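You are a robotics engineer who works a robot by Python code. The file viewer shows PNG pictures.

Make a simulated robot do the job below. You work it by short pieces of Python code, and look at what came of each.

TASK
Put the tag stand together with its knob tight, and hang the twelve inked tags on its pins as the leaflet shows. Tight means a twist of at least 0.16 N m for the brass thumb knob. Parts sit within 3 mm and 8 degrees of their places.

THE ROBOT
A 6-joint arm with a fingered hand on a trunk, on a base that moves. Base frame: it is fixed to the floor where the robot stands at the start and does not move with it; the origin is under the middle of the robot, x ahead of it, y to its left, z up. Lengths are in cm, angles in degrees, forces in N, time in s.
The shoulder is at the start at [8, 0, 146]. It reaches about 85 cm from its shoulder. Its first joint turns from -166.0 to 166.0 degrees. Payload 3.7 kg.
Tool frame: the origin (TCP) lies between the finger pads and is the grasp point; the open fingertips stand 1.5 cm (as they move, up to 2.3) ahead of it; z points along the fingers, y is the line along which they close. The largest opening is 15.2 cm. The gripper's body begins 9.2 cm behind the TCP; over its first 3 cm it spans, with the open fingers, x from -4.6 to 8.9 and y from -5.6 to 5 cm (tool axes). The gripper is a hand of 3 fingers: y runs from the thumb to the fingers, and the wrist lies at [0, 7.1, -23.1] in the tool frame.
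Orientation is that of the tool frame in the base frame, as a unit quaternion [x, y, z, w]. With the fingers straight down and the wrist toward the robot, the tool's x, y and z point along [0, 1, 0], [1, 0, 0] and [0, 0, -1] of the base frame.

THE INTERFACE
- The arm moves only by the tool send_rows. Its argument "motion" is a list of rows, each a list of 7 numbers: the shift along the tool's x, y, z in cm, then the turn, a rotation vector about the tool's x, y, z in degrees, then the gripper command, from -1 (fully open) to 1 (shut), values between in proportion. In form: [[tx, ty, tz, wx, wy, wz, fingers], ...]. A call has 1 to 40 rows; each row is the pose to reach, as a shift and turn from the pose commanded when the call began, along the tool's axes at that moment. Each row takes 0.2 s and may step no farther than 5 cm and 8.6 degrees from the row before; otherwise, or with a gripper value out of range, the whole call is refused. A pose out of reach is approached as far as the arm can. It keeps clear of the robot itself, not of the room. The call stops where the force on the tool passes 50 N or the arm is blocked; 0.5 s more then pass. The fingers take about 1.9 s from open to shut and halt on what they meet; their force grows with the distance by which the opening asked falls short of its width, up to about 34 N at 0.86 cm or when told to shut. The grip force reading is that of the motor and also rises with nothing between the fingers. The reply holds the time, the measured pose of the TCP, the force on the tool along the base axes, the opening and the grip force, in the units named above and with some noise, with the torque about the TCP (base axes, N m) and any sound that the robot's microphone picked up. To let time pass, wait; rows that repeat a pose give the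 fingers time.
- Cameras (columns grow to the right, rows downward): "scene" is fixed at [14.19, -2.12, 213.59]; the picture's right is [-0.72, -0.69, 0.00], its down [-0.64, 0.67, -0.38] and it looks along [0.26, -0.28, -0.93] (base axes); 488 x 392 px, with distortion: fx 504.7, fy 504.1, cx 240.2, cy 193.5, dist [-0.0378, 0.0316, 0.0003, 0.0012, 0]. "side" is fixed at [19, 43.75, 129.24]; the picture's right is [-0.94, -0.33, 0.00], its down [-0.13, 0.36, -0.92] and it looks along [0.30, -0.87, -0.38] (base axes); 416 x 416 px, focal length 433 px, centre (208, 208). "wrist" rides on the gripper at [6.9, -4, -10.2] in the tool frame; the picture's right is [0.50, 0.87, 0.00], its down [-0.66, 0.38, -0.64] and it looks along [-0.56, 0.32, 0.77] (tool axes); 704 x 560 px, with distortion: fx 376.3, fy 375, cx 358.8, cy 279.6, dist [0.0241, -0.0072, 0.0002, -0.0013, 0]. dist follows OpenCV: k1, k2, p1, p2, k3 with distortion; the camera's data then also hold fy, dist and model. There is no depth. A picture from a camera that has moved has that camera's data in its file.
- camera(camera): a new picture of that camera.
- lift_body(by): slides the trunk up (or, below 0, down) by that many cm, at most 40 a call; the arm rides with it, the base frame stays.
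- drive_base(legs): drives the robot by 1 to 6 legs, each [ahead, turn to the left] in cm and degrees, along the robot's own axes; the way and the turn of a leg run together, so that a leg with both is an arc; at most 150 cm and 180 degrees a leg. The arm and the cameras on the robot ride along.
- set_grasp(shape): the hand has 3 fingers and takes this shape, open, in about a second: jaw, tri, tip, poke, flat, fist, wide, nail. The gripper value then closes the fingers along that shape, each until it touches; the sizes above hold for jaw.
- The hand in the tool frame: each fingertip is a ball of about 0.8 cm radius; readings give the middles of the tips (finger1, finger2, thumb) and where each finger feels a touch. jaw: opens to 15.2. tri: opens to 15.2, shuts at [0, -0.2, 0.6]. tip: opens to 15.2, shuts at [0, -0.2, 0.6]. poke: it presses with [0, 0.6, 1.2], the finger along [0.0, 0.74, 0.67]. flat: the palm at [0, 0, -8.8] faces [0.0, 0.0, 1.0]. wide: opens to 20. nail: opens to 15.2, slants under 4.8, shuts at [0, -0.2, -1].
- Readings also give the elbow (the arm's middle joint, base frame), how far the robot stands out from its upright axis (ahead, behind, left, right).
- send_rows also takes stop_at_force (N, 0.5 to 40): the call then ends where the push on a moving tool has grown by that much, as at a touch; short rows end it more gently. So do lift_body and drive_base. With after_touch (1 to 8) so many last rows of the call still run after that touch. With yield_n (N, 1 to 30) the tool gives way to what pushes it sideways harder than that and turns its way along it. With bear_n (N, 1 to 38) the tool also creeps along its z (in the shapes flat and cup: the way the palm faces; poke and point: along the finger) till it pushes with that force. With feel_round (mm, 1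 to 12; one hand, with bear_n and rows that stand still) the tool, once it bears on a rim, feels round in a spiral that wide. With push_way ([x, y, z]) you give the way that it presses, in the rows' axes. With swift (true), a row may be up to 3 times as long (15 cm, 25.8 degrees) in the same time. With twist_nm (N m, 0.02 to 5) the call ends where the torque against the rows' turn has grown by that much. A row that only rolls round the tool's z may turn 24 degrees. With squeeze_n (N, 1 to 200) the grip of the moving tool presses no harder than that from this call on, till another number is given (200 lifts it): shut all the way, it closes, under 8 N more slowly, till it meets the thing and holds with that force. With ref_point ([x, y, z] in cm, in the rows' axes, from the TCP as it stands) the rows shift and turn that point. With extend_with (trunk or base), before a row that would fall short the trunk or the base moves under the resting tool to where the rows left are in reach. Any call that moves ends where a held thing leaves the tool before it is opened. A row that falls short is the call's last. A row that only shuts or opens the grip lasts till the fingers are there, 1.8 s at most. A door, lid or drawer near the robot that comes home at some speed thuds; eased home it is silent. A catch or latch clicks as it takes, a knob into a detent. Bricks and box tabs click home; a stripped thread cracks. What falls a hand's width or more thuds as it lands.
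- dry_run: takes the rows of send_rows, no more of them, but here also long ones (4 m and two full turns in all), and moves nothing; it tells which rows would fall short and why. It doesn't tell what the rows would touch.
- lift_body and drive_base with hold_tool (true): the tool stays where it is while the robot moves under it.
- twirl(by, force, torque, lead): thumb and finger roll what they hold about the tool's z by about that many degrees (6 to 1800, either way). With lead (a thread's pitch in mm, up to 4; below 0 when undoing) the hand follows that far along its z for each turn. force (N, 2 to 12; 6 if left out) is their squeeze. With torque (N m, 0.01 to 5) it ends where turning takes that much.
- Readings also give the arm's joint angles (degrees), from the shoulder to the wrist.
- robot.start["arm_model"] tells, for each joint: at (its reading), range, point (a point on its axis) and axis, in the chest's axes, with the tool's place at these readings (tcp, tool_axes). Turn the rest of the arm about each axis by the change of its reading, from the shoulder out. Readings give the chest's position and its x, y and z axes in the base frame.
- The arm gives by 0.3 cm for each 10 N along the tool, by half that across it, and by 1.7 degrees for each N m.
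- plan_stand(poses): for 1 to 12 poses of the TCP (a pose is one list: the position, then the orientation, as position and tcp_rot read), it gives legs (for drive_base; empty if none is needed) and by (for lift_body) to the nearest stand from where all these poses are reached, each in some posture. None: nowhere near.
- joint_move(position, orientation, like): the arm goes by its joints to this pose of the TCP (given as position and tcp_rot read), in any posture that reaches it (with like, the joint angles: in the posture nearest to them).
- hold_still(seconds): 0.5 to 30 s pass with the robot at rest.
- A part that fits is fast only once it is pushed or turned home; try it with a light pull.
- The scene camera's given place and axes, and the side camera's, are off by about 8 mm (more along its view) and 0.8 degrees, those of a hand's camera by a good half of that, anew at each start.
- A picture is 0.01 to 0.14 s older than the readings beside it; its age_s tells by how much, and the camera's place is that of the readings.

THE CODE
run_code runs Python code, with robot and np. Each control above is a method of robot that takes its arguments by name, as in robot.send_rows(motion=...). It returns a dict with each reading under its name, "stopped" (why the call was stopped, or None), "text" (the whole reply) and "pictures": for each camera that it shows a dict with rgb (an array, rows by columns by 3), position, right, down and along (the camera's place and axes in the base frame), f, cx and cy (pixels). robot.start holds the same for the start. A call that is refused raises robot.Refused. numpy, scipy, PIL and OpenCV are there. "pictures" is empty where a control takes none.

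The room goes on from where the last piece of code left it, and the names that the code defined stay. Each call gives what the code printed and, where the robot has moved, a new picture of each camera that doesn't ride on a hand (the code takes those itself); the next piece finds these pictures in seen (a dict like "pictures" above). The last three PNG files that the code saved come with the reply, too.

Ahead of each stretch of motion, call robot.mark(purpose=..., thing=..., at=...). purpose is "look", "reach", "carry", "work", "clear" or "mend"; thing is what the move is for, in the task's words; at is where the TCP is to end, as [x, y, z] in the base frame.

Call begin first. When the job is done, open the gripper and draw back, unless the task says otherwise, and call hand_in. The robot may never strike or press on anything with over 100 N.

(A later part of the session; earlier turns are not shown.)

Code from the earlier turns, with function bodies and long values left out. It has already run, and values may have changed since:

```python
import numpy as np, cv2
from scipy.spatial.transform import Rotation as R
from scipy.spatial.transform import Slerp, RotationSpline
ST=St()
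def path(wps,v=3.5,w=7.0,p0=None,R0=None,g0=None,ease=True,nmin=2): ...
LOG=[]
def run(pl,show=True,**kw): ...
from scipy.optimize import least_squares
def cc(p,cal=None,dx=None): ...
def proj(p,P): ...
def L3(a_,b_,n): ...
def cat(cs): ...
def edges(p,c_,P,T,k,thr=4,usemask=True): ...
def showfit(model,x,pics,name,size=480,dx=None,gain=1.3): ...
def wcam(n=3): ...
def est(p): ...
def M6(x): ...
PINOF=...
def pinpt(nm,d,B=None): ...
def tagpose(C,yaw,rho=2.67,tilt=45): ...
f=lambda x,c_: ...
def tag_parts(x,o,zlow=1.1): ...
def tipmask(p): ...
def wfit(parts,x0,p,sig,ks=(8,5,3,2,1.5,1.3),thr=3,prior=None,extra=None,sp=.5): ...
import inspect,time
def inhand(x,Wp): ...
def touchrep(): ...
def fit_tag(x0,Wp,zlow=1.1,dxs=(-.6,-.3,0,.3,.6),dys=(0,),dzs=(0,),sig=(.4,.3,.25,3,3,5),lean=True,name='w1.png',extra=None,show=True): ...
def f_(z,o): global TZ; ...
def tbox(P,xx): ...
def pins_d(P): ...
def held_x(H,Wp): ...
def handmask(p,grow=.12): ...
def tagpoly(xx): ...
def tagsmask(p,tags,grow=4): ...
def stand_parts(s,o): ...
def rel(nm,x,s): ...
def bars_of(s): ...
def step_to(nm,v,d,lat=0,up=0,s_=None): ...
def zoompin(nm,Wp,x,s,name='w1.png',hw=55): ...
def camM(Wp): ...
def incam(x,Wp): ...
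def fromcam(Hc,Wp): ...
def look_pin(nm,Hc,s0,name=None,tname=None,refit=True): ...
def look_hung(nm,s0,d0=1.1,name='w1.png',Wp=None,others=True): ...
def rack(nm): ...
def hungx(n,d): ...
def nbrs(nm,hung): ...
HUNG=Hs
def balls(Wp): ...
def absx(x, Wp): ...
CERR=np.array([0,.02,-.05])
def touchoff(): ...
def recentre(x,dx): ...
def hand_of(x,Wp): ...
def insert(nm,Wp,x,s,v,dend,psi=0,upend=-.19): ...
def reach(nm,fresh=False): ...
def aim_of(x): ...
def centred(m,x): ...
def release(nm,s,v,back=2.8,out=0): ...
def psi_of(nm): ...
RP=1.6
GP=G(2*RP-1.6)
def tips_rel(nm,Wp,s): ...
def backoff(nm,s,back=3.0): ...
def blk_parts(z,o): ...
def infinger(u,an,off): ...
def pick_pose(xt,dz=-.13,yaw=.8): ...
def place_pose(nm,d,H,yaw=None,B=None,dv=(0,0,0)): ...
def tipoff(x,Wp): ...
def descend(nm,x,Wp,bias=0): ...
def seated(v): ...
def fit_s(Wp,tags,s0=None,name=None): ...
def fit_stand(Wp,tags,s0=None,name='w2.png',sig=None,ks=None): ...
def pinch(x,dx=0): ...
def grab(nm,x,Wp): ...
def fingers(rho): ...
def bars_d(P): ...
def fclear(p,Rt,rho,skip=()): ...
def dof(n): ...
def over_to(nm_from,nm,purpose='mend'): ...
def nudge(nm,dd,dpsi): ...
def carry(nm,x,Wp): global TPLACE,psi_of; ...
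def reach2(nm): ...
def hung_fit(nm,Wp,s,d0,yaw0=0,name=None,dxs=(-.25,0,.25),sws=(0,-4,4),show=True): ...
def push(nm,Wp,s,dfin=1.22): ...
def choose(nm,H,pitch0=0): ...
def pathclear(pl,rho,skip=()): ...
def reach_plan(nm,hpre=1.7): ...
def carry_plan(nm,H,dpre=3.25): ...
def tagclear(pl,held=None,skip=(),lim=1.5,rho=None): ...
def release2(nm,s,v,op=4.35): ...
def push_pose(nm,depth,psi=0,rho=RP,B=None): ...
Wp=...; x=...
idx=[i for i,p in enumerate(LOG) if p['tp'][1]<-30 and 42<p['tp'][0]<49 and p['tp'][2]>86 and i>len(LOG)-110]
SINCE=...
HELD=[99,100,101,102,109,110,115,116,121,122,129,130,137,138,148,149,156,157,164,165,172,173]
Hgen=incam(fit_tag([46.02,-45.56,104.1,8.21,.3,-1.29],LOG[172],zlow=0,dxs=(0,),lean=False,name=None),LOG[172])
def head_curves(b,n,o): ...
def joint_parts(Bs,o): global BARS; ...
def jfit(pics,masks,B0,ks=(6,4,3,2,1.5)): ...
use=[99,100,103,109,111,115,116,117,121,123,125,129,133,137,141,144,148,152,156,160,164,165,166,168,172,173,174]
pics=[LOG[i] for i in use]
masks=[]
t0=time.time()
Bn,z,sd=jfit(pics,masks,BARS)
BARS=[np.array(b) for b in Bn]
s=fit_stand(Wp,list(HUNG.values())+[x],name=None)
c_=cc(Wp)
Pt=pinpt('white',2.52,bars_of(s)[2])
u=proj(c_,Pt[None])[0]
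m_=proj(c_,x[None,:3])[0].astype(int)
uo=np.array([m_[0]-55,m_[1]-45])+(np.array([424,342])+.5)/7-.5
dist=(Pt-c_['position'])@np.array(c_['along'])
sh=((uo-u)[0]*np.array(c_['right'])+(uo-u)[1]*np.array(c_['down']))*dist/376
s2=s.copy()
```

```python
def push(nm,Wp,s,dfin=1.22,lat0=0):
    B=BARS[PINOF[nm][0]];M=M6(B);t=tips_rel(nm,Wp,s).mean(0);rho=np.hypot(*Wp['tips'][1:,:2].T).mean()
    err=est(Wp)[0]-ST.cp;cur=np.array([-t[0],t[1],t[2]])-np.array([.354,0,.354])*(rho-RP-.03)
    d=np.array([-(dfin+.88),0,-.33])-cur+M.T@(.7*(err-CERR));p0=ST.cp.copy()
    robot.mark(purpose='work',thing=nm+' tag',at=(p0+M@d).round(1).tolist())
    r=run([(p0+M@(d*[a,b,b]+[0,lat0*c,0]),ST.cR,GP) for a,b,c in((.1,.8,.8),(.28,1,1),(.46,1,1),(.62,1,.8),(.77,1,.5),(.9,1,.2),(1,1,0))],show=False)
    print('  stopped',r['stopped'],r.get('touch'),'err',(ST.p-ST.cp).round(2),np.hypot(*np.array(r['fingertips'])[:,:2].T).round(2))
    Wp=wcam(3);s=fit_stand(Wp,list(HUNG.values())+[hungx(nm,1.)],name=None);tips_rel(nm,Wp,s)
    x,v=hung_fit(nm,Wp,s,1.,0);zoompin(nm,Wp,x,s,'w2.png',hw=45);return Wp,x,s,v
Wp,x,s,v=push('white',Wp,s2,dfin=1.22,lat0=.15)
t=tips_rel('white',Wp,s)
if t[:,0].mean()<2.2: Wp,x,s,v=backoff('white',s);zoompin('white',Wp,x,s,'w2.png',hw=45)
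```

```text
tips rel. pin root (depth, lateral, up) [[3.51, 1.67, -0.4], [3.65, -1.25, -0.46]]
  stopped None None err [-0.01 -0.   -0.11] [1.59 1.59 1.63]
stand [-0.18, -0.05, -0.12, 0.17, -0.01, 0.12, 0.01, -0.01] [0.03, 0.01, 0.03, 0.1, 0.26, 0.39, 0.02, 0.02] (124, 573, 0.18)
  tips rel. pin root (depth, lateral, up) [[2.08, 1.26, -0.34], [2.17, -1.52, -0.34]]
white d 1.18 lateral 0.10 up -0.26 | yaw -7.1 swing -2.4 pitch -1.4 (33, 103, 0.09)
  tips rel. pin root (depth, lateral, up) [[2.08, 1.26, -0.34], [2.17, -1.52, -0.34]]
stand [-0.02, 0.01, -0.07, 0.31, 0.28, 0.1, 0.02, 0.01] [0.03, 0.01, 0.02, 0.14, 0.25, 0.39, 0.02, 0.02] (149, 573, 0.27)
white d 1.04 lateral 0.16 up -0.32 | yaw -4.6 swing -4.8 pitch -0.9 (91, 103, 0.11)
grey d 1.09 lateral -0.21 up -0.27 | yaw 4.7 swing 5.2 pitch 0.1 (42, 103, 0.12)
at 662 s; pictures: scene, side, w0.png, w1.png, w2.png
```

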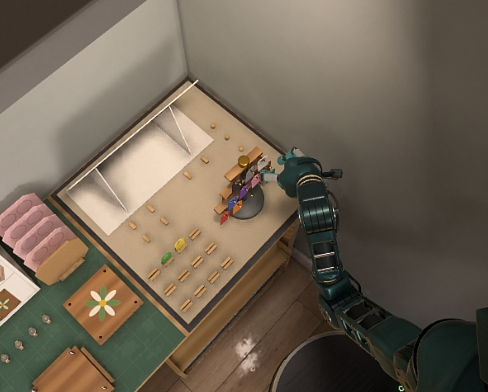

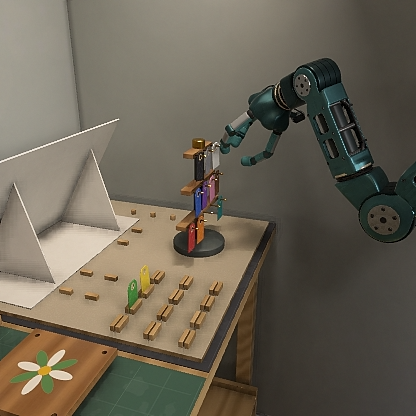

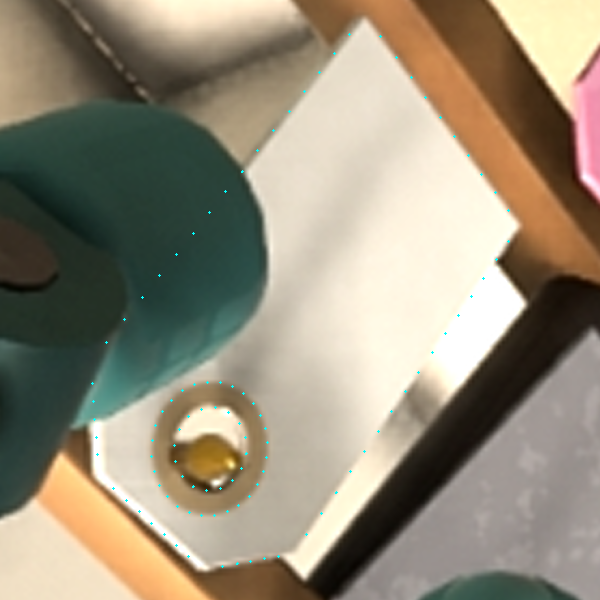

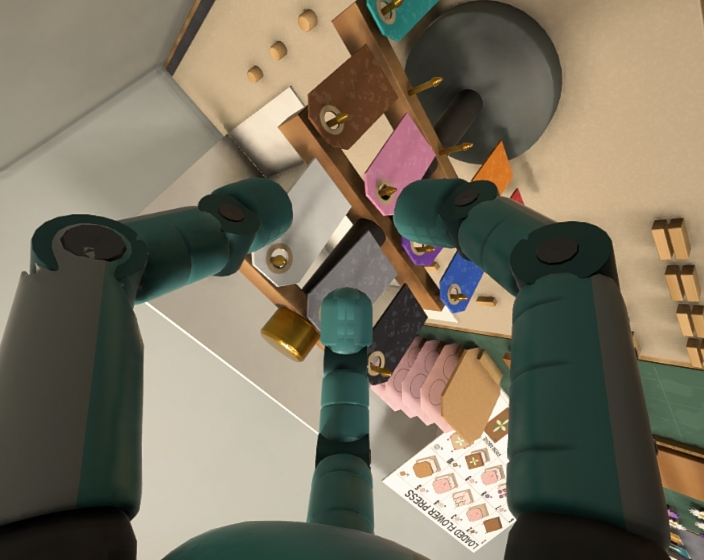

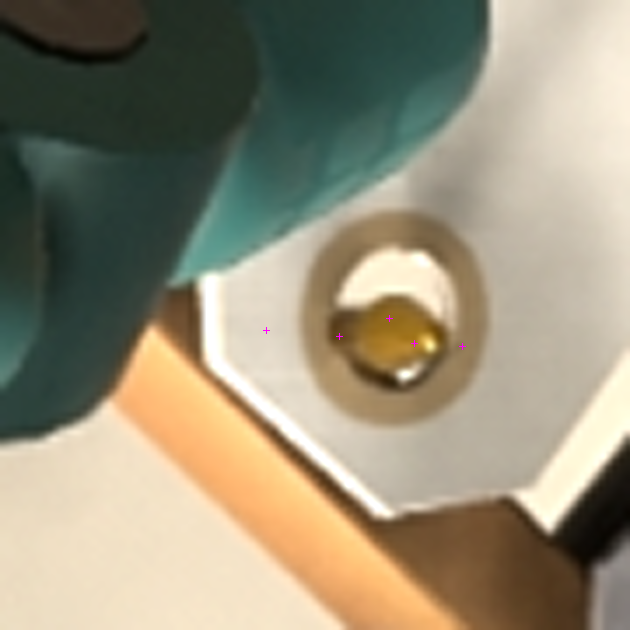

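```python
def from_tip(nm,Wp,x,uo):
    c_=cc(Wp);M=M6(BARS[PINOF[nm][0]])
    f=lambda a:proj(c_,(x[:3]+M@[-a[0],-a[1],.27])[None])[0]-uo
    a=least_squares(f,[1.5,0]).x;print(nm,'by tip: d %.2f lateral %.2f'%(2.52-a[0],a[1]));return a
m_=proj(cc(Wp),x[None,:3])[0].astype(int);uo=np.array([m_[0]-55,m_[1]-45])+(np.array([441,342])+.5)/7-.5
from_tip('white',Wp,x,uo)
xg,vg=hung_fit('grey',Wp,s,1.1,0,name='w0.png')
for i in (168,172,173,174):
    p=LOG[i];si=fit_stand(p,list(HUNG.values()),name=None);print(i);hung_fit('grey',p,si,1.1,0)
for n in('pink','brown','black','blue','teal'): hung_fit(n,Wp,s,dof(n),0)
```

```text
white by tip: d 1.39 lateral 0.13
grey d 1.09 lateral -0.21 up -0.27 | yaw 4.7 swing 5.2 pitch 0.1 (42, 103, 0.12)
stand [0.01, -0.07, -0.05, 0.09, 0.35, 0.44, 0.04, -0.01] [0.03, 0.01, 0.02, 0.17, 0.23, 0.34, 0.02, 0.02] (155, 573, 0.25)
168
grey d 1.14 lateral -0.12 up -0.27 | yaw -1.5 swing 3.4 pitch -0.6 (75, 103, 0.12)
stand [0.04, 0.0, -0.01, 0.22, 0.51, 0.16, 0.02, 0.01] [0.03, 0.02, 0.03, 0.13, 0.18, 0.37, 0.02, 0.02] (141, 573, 0.23)
172
grey d 1.14 lateral -0.05 up -0.28 | yaw 1.6 swing 1.9 pitch -0.7 (36, 103, 0.15)
stand [-0.02, 0.11, 0.11, 0.14, 0.34, 0.16, 0.04, 0.01] [0.03, 0.02, 0.03, 0.12, 0.19, 0.38, 0.02, 0.02] (127, 573, 0.18)
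173
grey d 1.04 lateral -0.06 up -0.26 | yaw 3.0 swing 1.7 pitch 0.2 (22, 103, 0.08)
stand [-0.11, -0.01, 0.1, 0.24, 0.16, 0.03, 0.01, 0.0] [0.03, 0.01, 0.02, 0.13, 0.26, 0.39, 0.02, 0.02] (132, 573, 0.21)
174
grey d 1.02 lateral -0.12 up -0.27 | yaw 3.0 swing 3.1 pitch 2.9 (16, 103, 0.08)
pink d 1.24 lateral 0.18 up -0.28 | yaw 1.7 swing -4.9 pitch -0.5 (79, 103, 0.16)
brown d 0.94 lateral -0.05 up -0.27 | yaw 3.0 swing 1.2 pitch -0.3 (98, 103, 0.11)
black d 1.11 lateral -0.05 up -0.33 | yaw 0.1 swing 1.9 pitch -0.5 (69, 103, 0.14)
blue d 1.26 lateral 0.12 up -0.30 | yaw 1.6 swing -3.4 pitch 0.2 (67, 103, 0.06)
teal d 0.86 lateral 0.03 up -0.26 | yaw 1.9 swing -0.7 pitch 0.0 (47, 103, 0.07)
at 662 s; pictures: w0.png
```

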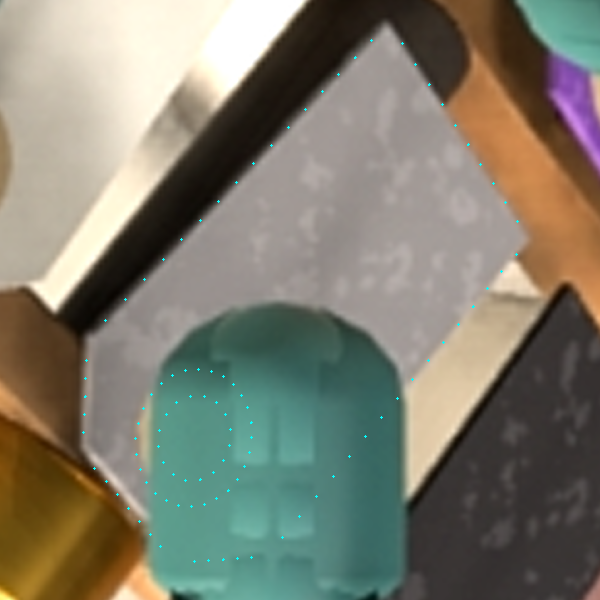

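```python
def tip_px(nm,Wp,x,s):
    # brightest specular spot near the expected tip, then the tip lies ~1.7 px farther along the pin
    c_=cc(Wp);B=bars_of(s)[PINOF[nm][0]];u=proj(c_,np.array([pinpt(nm,2.52,B),pinpt(nm,1.5,B)]));return u
P,Rt=push_pose('white',3.0);P=P+M6(BARS[2])@[.2,0,0]-CERR;robot.mark(purpose='mend',thing='white tag',at=P.round(1).tolist())
p0=ST.cp.copy();sl=Slerp([0,1],R.from_matrix([ST.cR,Rt]))
r=run([(p0+(P-p0)*a,sl(a).as_matrix(),GP) for a in(.1,.3,.55,.8,1)],show=False);print((ST.p-ST.cp).round(2),np.hypot(*np.array(r['fingertips'])[:,:2].T).round(2))
Wp=wcam(3);s=fit_stand(Wp,list(HUNG.values()),name=None);tips_rel('white',Wp,s);x,v=hung_fit('white',Wp,s,1.2,-4,name='w0.png');zoompin('white',Wp,x,s,'w2.png',hw=45)
print(((balls(Wp)[1:]-x[:3])@M6(BARS[2])).round(2))
```

```text
[-0.01 -0.11 -0.06] [1.55 1.57 1.67]
stand [-0.01, -0.09, 0.12, 0.22, 0.04, 0.03, 0.01, 0.01] [0.03, 0.01, 0.03, 0.12, 0.26, 0.39, 0.02, 0.02] (131, 573, 0.19)
  tips rel. pin root (depth, lateral, up) [[2.93, 1.28, -0.46], [2.93, -1.48, -0.28]]
white d 1.07 lateral 0.14 up -0.32 | yaw -4.3 swing -4.7 pitch -0.9 (52, 103, 0.11)
[[-1.86  1.14 -0.14]
 [-1.87 -1.62  0.03]]
at 663 s; pictures: scene, side, w0.png, w2.png
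```

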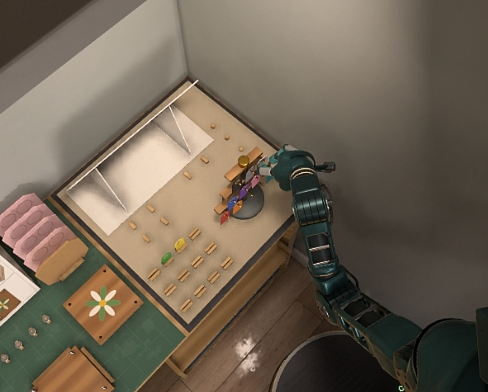

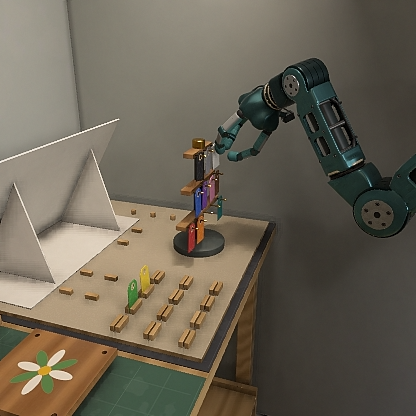

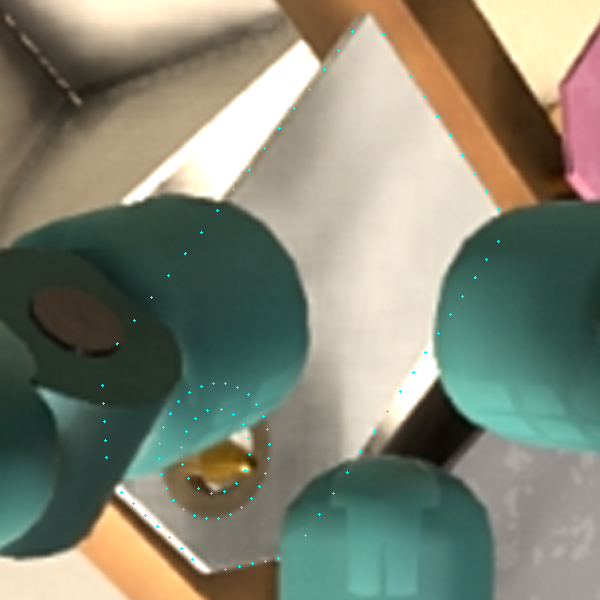

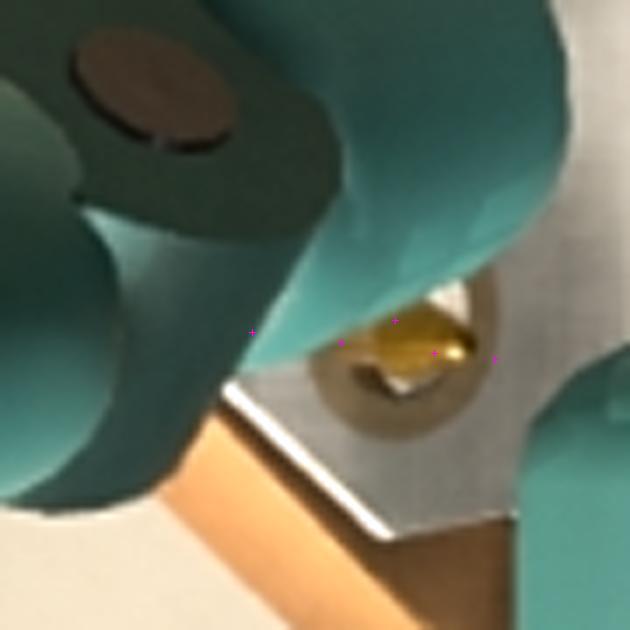

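```python
def zpx(Wp,x,X,Y,hw=45):
    m_=proj(cc(Wp),x[None,:3])[0].astype(int);return np.array([m_[0]-hw-10,m_[1]-hw])+(np.array([X,Y])+.5)/7-.5
a=from_tip('white',Wp,x,zpx(Wp,x,471,351));dnow=2.52-a[0]
s2=s.copy();s2[:3]+=M6(BARS[2])@[dnow+v[0],v[1]-a[1],0];tips_rel('white',Wp,s2)
Wp,x,s,v=push('white',Wp,s2,dfin=1.24,lat0=.1)
```

```text
white by tip: d 1.34 lateral 0.13
  tips rel. pin root (depth, lateral, up) [[3.2, 1.27, -0.46], [3.21, -1.49, -0.28]]
  tips rel. pin root (depth, lateral, up) [[3.2, 1.27, -0.46], [3.21, -1.49, -0.28]]
  stopped None None err [ 0.2  -0.09 -0.13] [1.54 1.57 1.59]
stand [-0.03, 0.05, -0.06, 0.27, 0.11, 0.11, 0.01, -0.01] [0.03, 0.01, 0.03, 0.1, 0.25, 0.39, 0.02, 0.02] (121, 573, 0.18)
  tips rel. pin root (depth, lateral, up) [[1.75, 1.42, -0.41], [1.78, -1.32, -0.4]]
white d 0.76 lateral 0.11 up -0.30 | yaw -7.3 swing -3.2 pitch -4.3 (38, 103, 0.25)
at 665 s; pictures: scene, side, w2.png
```

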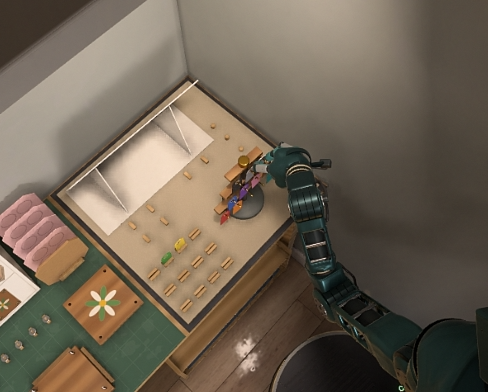

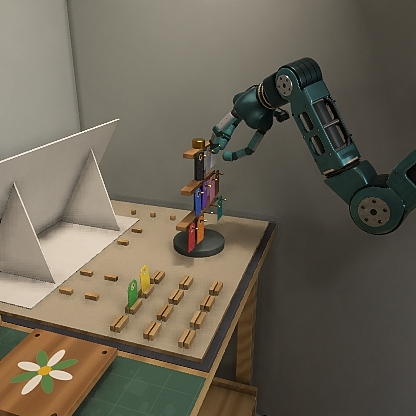

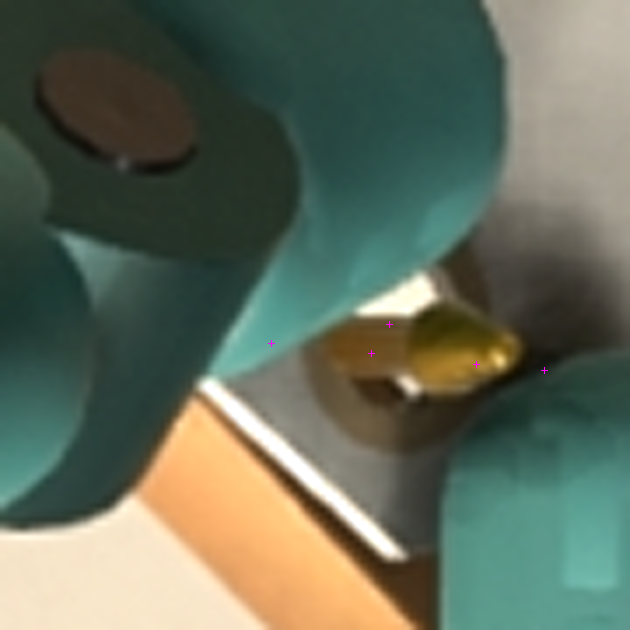

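```python
Wp,x,s,v=backoff('white',s);zoompin('white',Wp,x,s,'w2.png',hw=45);
```

```text
stand [0.03, -0.11, -0.0, 0.27, 0.35, 0.02, 0.04, 0.01] [0.03, 0.01, 0.02, 0.13, 0.2, 0.39, 0.02, 0.02] (160, 573, 0.25)
white d 0.70 lateral 0.14 up -0.32 | yaw -1.1 swing -5.2 pitch -1.0 (77, 103, 0.12)
grey d 0.99 lateral -0.18 up -0.30 | yaw 5.1 swing 4.8 pitch 0.6 (48, 103, 0.14)
at 666 s; pictures: scene, side, w0.png, w1.png, w2.png
```

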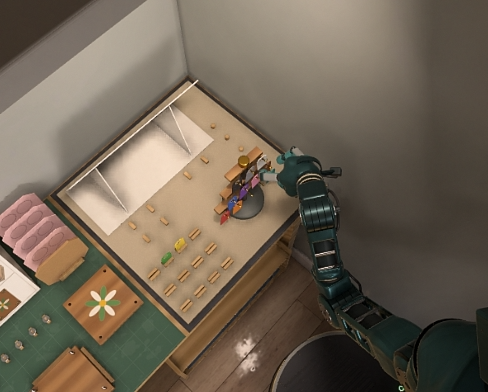

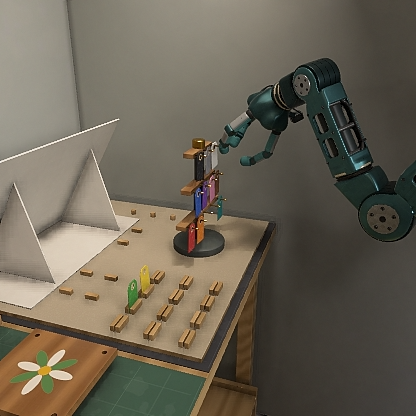

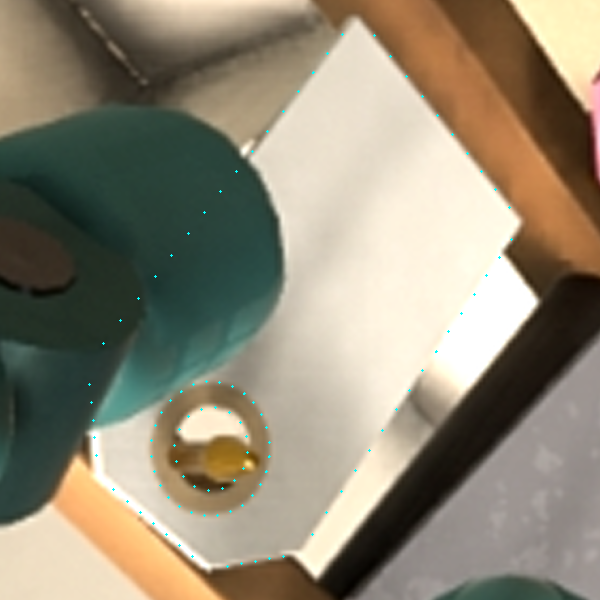

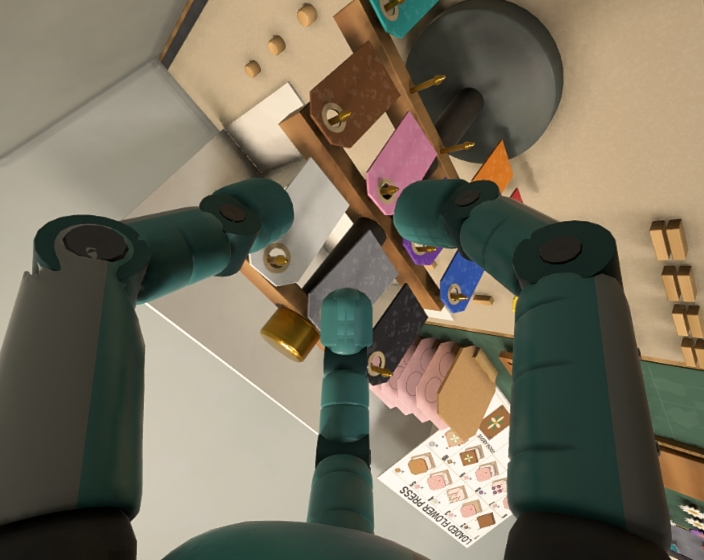

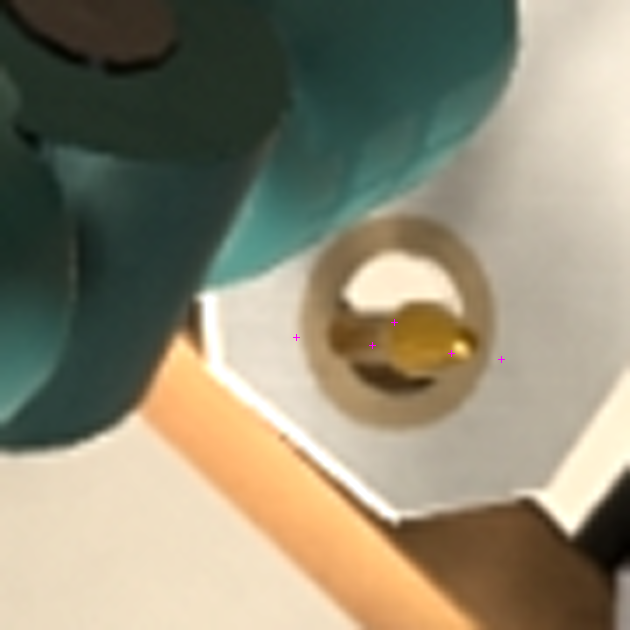

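```python
from_tip('white',Wp,x,zpx(Wp,x,474,345));HUNG['white']=np.r_[pinpt('white',.95)+[0,.15,-.28],x[3],x[4],0]
def go_front(nm,depth=3.15,psi=0,via=4.3,tilt=None):
    B=BARS[PINOF[nm][0]];tl=np.degrees(np.arccos(-ST.cR[2,2])) if tilt is None else tilt
    f=lambda dep:tagpose(pinpt(nm,dep)+[0,0,-.36],B[3]+psi-1.5,rho=RP,tilt=tl)
    P,Rt=f(depth);P2,_=f(via);pl=path([(P2-CERR,Rt,GP),(P-CERR,Rt,GP)],v=1.3)
    pl=[(a,b,GP) for a,b,_ in pl];w=pathclear(pl,1.7,skip=(nm,))
    assert min(v[0] for v in w.values())>.2
    robot.mark(purpose='mend',thing=nm+' tag',at=P.round(1).tolist())
    r=run(pl,show=False);print('  stopped',r['stopped'],'err',(ST.p-ST.cp).round(2),np.hypot(*np.array(r['fingertips'])[:,:2].T).round(2))
    Wp=wcam(3);s=fit_stand(Wp,list(HUNG.values()),name=None);tips_rel(nm,Wp,s);x,v=hung_fit(nm,Wp,s,dof(nm),3,name='w0.png');zoompin(nm,Wp,x,s,'w2.png',hw=45)
    print(((balls(Wp)[1:]-x[:3])@M6(B)).round(2));return Wp,x,s,v
Wp,x,s,v=go_front('grey',psi=0)
```

```text
white by tip: d 1.01 lateral 0.18
  stand clearances {'pins': (0.51, 16, 6), 'black': (1.38, 16, 6), 'white': (1.28, 32, 6)}
  stopped None err [ 0.14 -0.05  0.11] [1.53 1.58 1.68]
stand [0.03, 0.03, 0.03, 0.19, 0.5, 0.18, 0.02, -0.01] [0.03, 0.01, 0.02, 0.13, 0.22, 0.37, 0.02, 0.02] (115, 573, 0.2)
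  tips rel. pin root (depth, lateral, up) [[3.13, 1.42, -0.28], [3.15, -1.41, -0.19]]
grey d 1.17 lateral -0.12 up -0.30 | yaw 4.0 swing 3.3 pitch -1.6 (36, 103, 0.13)
[[-1.96  1.53  0.02]
 [-1.97 -1.3   0.11]]
at 668 s; pictures: scene, side, w0.png, w2.png
```

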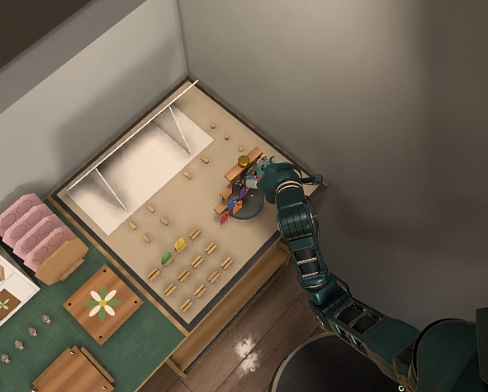

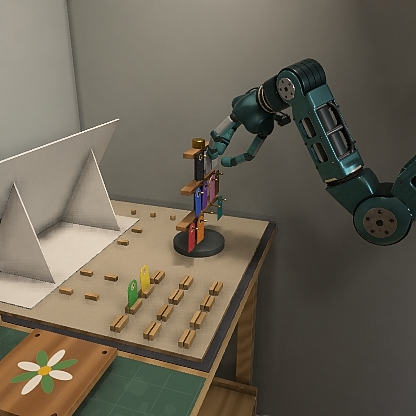

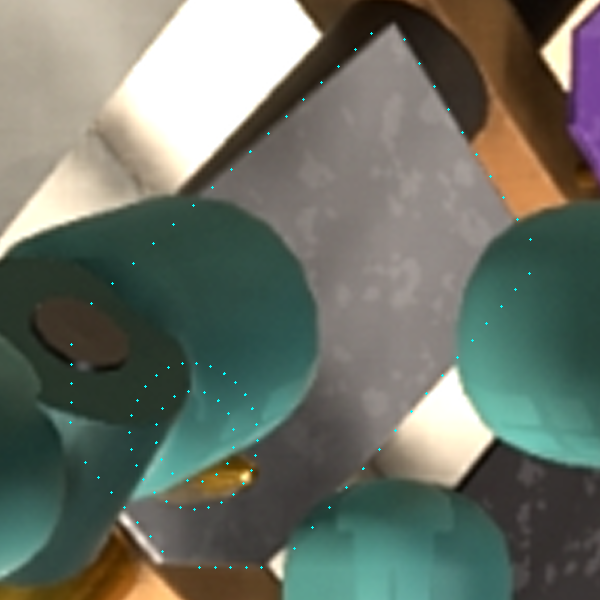

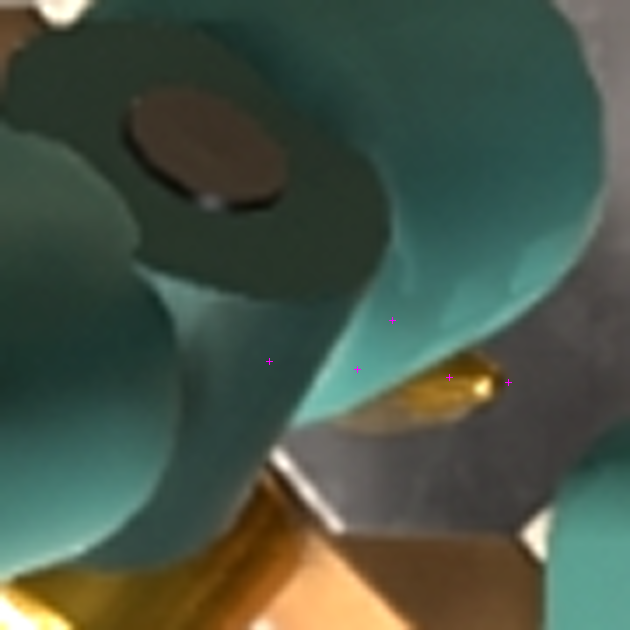

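```python
Wp,x,s,v=push('grey',Wp,s,dfin=1.24,lat0=-.08)
t=tips_rel('grey',Wp,s)
if t[:,0].mean()<2.24: Wp,x,s,v=backoff('grey',s,back=2.6);hung_fit('purple',Wp,s,1.05,3)
```

```text
tips rel. pin root (depth, lateral, up) [[3.13, 1.42, -0.28], [3.15, -1.41, -0.19]]
  stopped None None err [-0.06  0.01  0.07] [1.53 1.58 1.67]
stand [0.01, 0.04, -0.04, 0.16, 0.31, 0.44, 0.03, 0.02] [0.03, 0.01, 0.03, 0.13, 0.23, 0.34, 0.02, 0.02] (104, 573, 0.24)
  tips rel. pin root (depth, lateral, up) [[2.1, 1.35, -0.39], [2.12, -1.49, -0.37]]
grey d 1.12 lateral -0.24 up -0.32 | yaw 0.7 swing 5.2 pitch -1.5 (45, 103, 0.15)
  tips rel. pin root (depth, lateral, up) [[2.1, 1.35, -0.39], [2.12, -1.49, -0.37]]
stand [0.03, -0.06, -0.08, 0.14, 0.64, 0.28, 0.03, -0.02] [0.03, 0.01, 0.02, 0.17, 0.23, 0.38, 0.02, 0.02] (141, 573, 0.33)
grey d 1.04 lateral -0.22 up -0.28 | yaw 0.4 swing 5.5 pitch -0.1 (77, 103, 0.07)
black d 1.11 lateral -0.07 up -0.26 | yaw 0.1 swing 1.8 pitch -0.3 (42, 103, 0.04)
white d 0.80 lateral 0.14 up -0.23 | yaw -1.0 swing -5.3 pitch -1.2 (60, 103, 0.06)
purple d 1.13 lateral -0.17 up -0.26 | yaw 4.9 swing 4.5 pitch 0.3 (86, 103, 0.12)
at 671 s; pictures: scene, side, w2.png, w0.png, w1.png
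```

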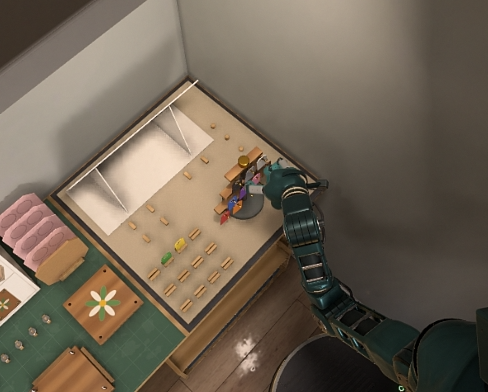

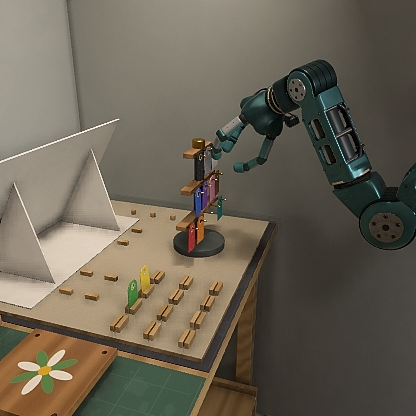

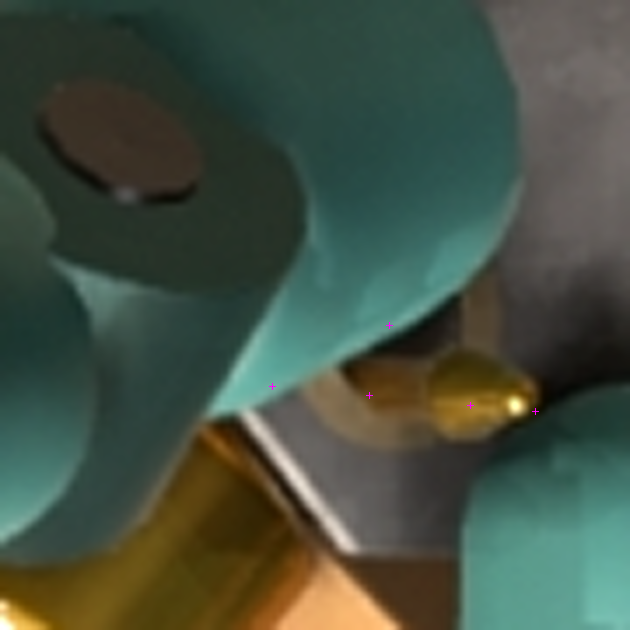

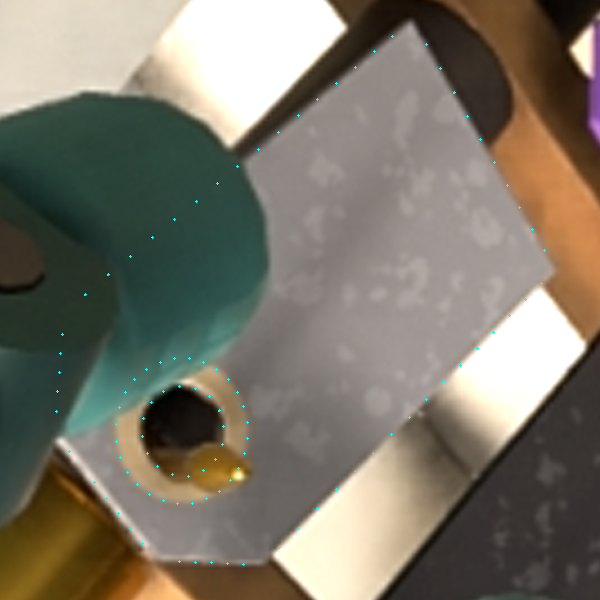

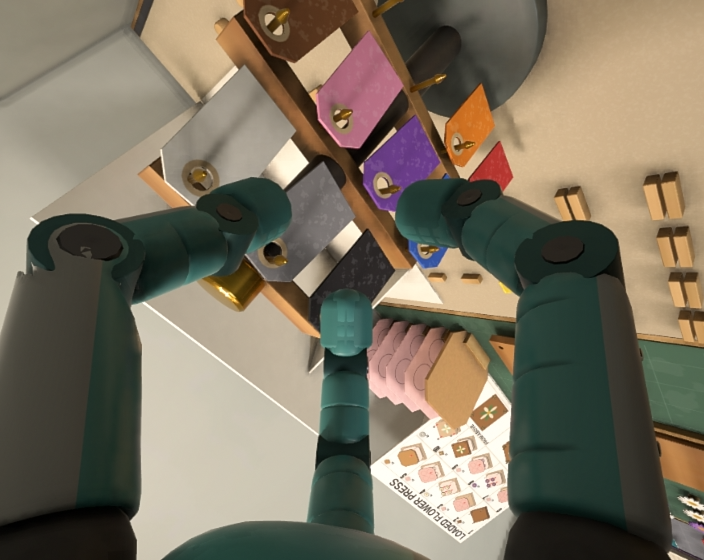

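```python
for tl in(38,42,45): print(tl,fclear(*tagpose(pinpt('purple',2.05)+[0,0,-.36],BARS[1][3]-3,rho=RP,tilt=tl),1.65,skip=('purple',)))
Wp,x,s,v=go_front('purple',psi=-1.5,tilt=40)
```

```text
38 {'pins': 0.41, 'pink': 0.3, 'blue': 0.34}
42 {'pins': 0.41, 'pink': 0.34, 'blue': 0.41}
45 {'pins': 0.41, 'pink': 0.35, 'blue': 0.44}
  stand clearances {'pins': (0.5, 16, 8), 'pink': (1.26, 32, 8), 'blue': (1.31, 16, 8)}
  stopped None err [ 0.09 -0.04  0.02] [1.63 1.55 1.61]
stand [0.04, -0.03, -0.07, 0.07, 0.55, 0.02, 0.0, -0.01] [0.03, 0.01, 0.01, 0.18, 0.25, 0.4, 0.02, 0.01] (116, 573, 0.25)
  tips rel. pin root (depth, lateral, up) [[3.07, 1.44, -0.43], [3.25, -1.3, -0.41]]
purple d 1.19 lateral -0.17 up -0.27 | yaw 2.7 swing 4.8 pitch -0.9 (35, 103, 0.12)
[[-1.89  1.59 -0.17]
 [-2.04 -1.16 -0.14]]
at 674 s; pictures: scene, side, w0.png, w2.png
```

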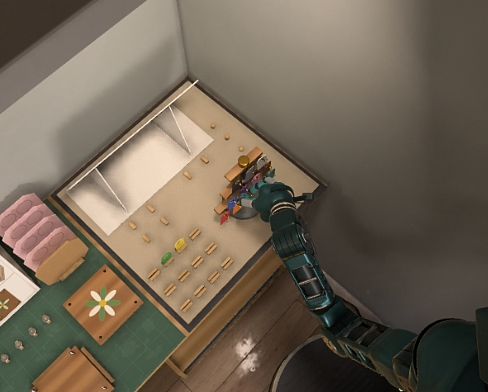

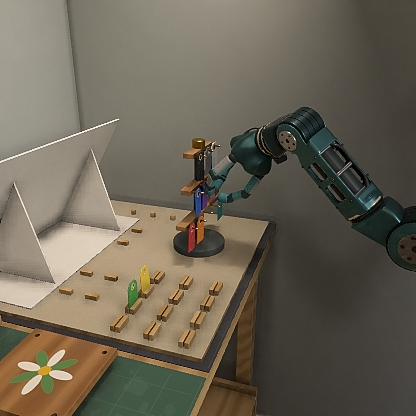

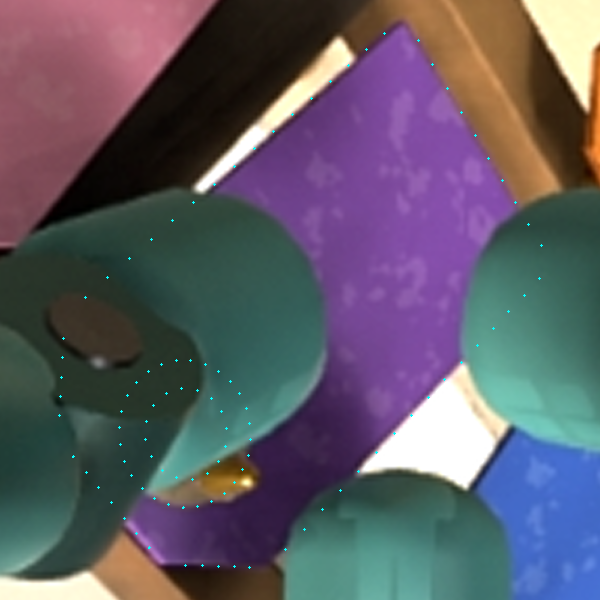

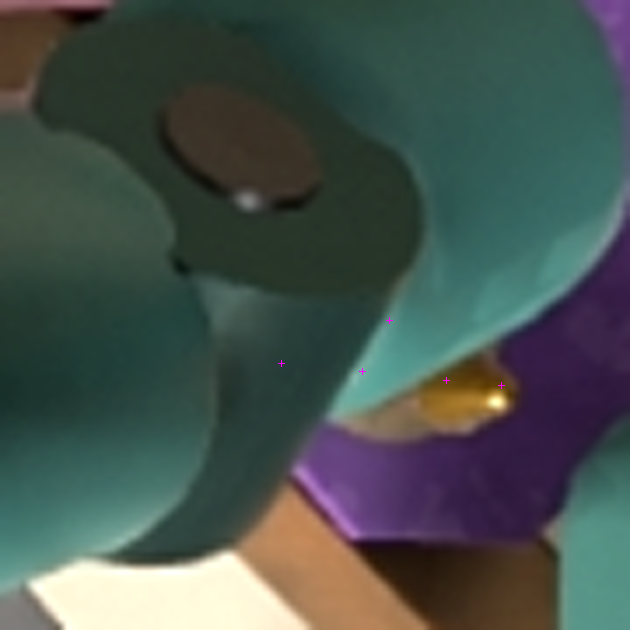

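```python
Wp,x,s,v=push('purple',Wp,s,dfin=1.31,lat0=-.12)
t=tips_rel('purple',Wp,s)
if t[:,0].mean()<2.28 or abs(x[3]-BARS[1][3])<2.5: Wp,x,s,v=backoff('purple',s,back=2.6)
```

```text
tips rel. pin root (depth, lateral, up) [[3.07, 1.44, -0.43], [3.25, -1.3, -0.41]]
  stopped None None err [ 0.05 -0.06 -0.01] [1.63 1.55 1.61]
stand [0.0, 0.07, -0.0, 0.04, 0.44, 0.03, 0.02, -0.01] [0.03, 0.01, 0.01, 0.18, 0.25, 0.4, 0.02, 0.02] (103, 573, 0.26)
  tips rel. pin root (depth, lateral, up) [[2.08, 1.33, -0.38], [2.26, -1.42, -0.36]]
purple d 1.12 lateral -0.17 up -0.27 | yaw -1.5 swing 5.0 pitch -3.4 (42, 103, 0.12)
  tips rel. pin root (depth, lateral, up) [[2.08, 1.33, -0.38], [2.26, -1.42, -0.36]]
stand [-0.08, 0.12, -0.08, 0.29, 0.49, 0.0, -0.01, 0.0] [0.04, 0.01, 0.01, 0.17, 0.24, 0.4, 0.02, 0.03] (122, 573, 0.19)
purple d 0.69 lateral -0.26 up -0.40 | yaw -2.9 swing 4.2 pitch 2.6 (74, 103, 0.13)
pink d 1.18 lateral -0.10 up -0.30 | yaw 11.1 swing 1.6 pitch 0.6 (43, 103, 0.21)
blue d 1.02 lateral 0.06 up -0.36 | yaw -0.7 swing -3.5 pitch 1.0 (34, 103, 0.08)
at 677 s; pictures: scene, side, w2.png, w0.png, w1.png
```

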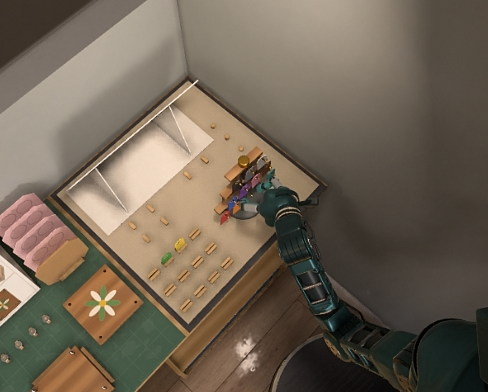

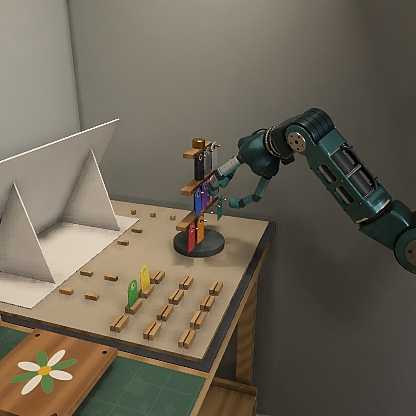

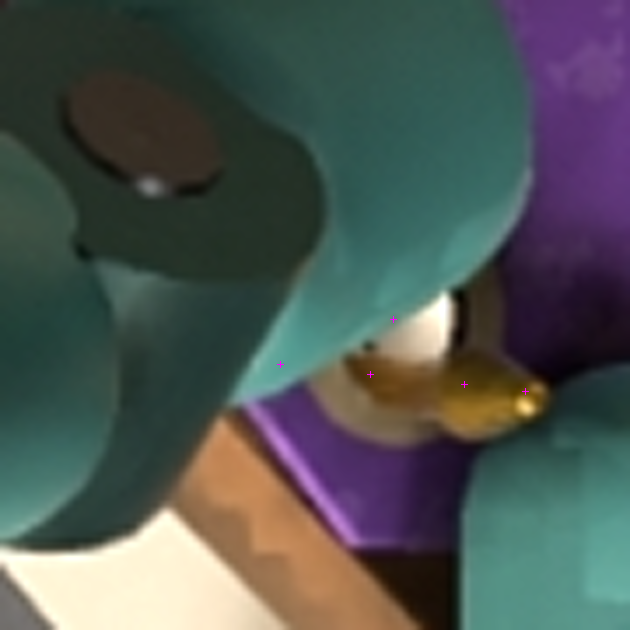

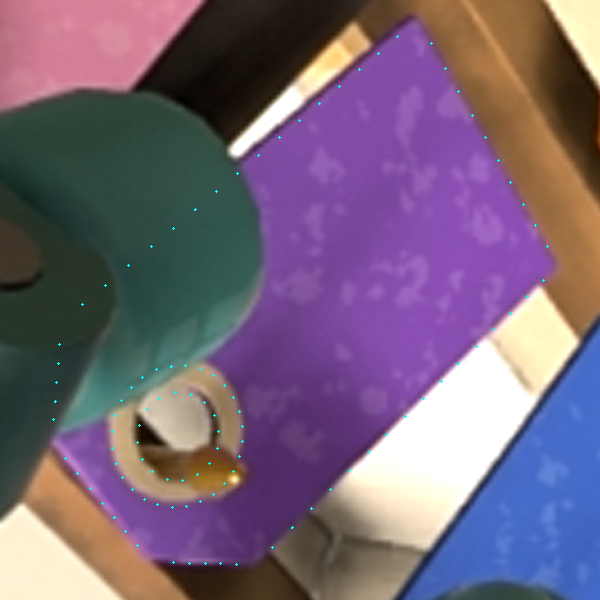

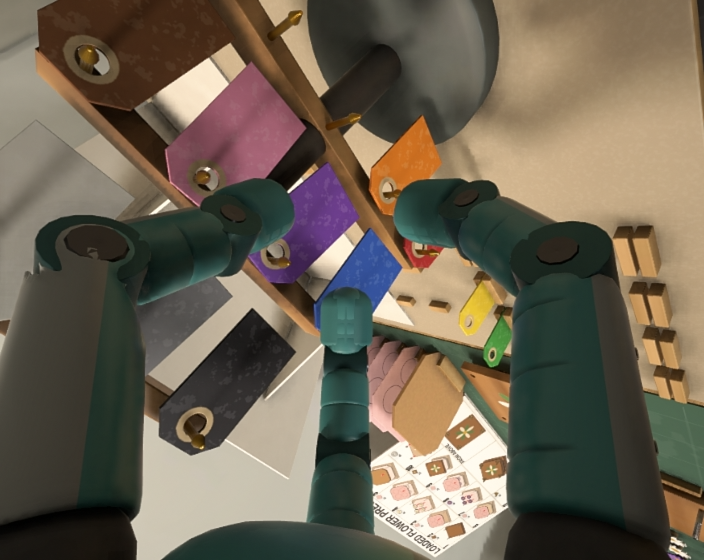

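```python
def free_fit(nm,Wp,name=None,x0=None):
    x0=HUNG[nm] if x0 is None else x0;B=BARS[PINOF[nm][0]]
    p=dict(Wp);p['tmask']=handmask(Wp,0)|tagsmask(Wp,[xx for k,xx in HUNG.items() if k!=nm and np.linalg.norm(xx[:3]-Wp['position'])<np.linalg.norm(x0[:3]-Wp['position'])-1],2)
    best=None
    for dx,dy,dz in((0,0,0),(-.25,0,0),(.25,0,0),(0,.2,0),(0,-.2,0),(0,0,.18),(0,0,-.18)):
        for sw in (-5,0,5):
            xi=np.r_[pinpt(nm,1.)+[dx,dy-2.2*np.radians(sw),dz-.28],B[3],sw,0]
            x=wfit(lambda x,o:tag_parts(x,o,0),xi,p,(.3,.3,.3,8,4,1.5),(8,5,3,2,1.5,1.3));q=wfit.q;sc=q[0]-30*(q[2] or 1)
            if best is None or sc>best[0]: best=(sc,x,q,wfit.sd)
    x=best[1];v=M6(B).T@(x[:3]-pinpt(nm,0));print('%s d %.2f lateral %.2f up %.2f | yaw %.1f(±%.1f) swing %.1f pitch %.1f'%(nm,-v[0],v[1],v[2],x[3]-B[3],best[3][3],x[4],x[5]),best[2])
    if name: showfit(lambda x,c_:tag_parts(x,c_['position'],0)[:2],x,[Wp],name,600)
    return x
xs={n:free_fit(n,Wp,f) for n,f in(('purple','w0.png'),('pink','w1.png'),('blue',None),('black',None),('brown',None))}
zoompin('purple',Wp,xs['purple'],s,'w2.png',hw=45);
```

```text
purple d 1.07 lateral -0.30 up -0.41 | yaw -1.3(±1.0) swing 4.9 pitch 0.6 (74, 103, 0.16)
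pink d 1.48 lateral -0.02 up -0.30 | yaw 2.0(±1.0) swing -5.6 pitch -0.9 (62, 103, 0.11)
blue d 1.34 lateral -0.04 up -0.38 | yaw 2.3(±1.8) swing -3.0 pitch 0.2 (41, 103, 0.05)
black d 1.16 lateral -0.23 up -0.34 | yaw 0.9(±1.9) swing 1.6 pitch 0.1 (41, 103, 0.05)
brown d 1.09 lateral -0.26 up -0.32 | yaw 2.5(±1.3) swing 1.0 pitch -0.2 (81, 103, 0.11)
at 677 s; pictures: w0.png, w1.png, w2.png
```

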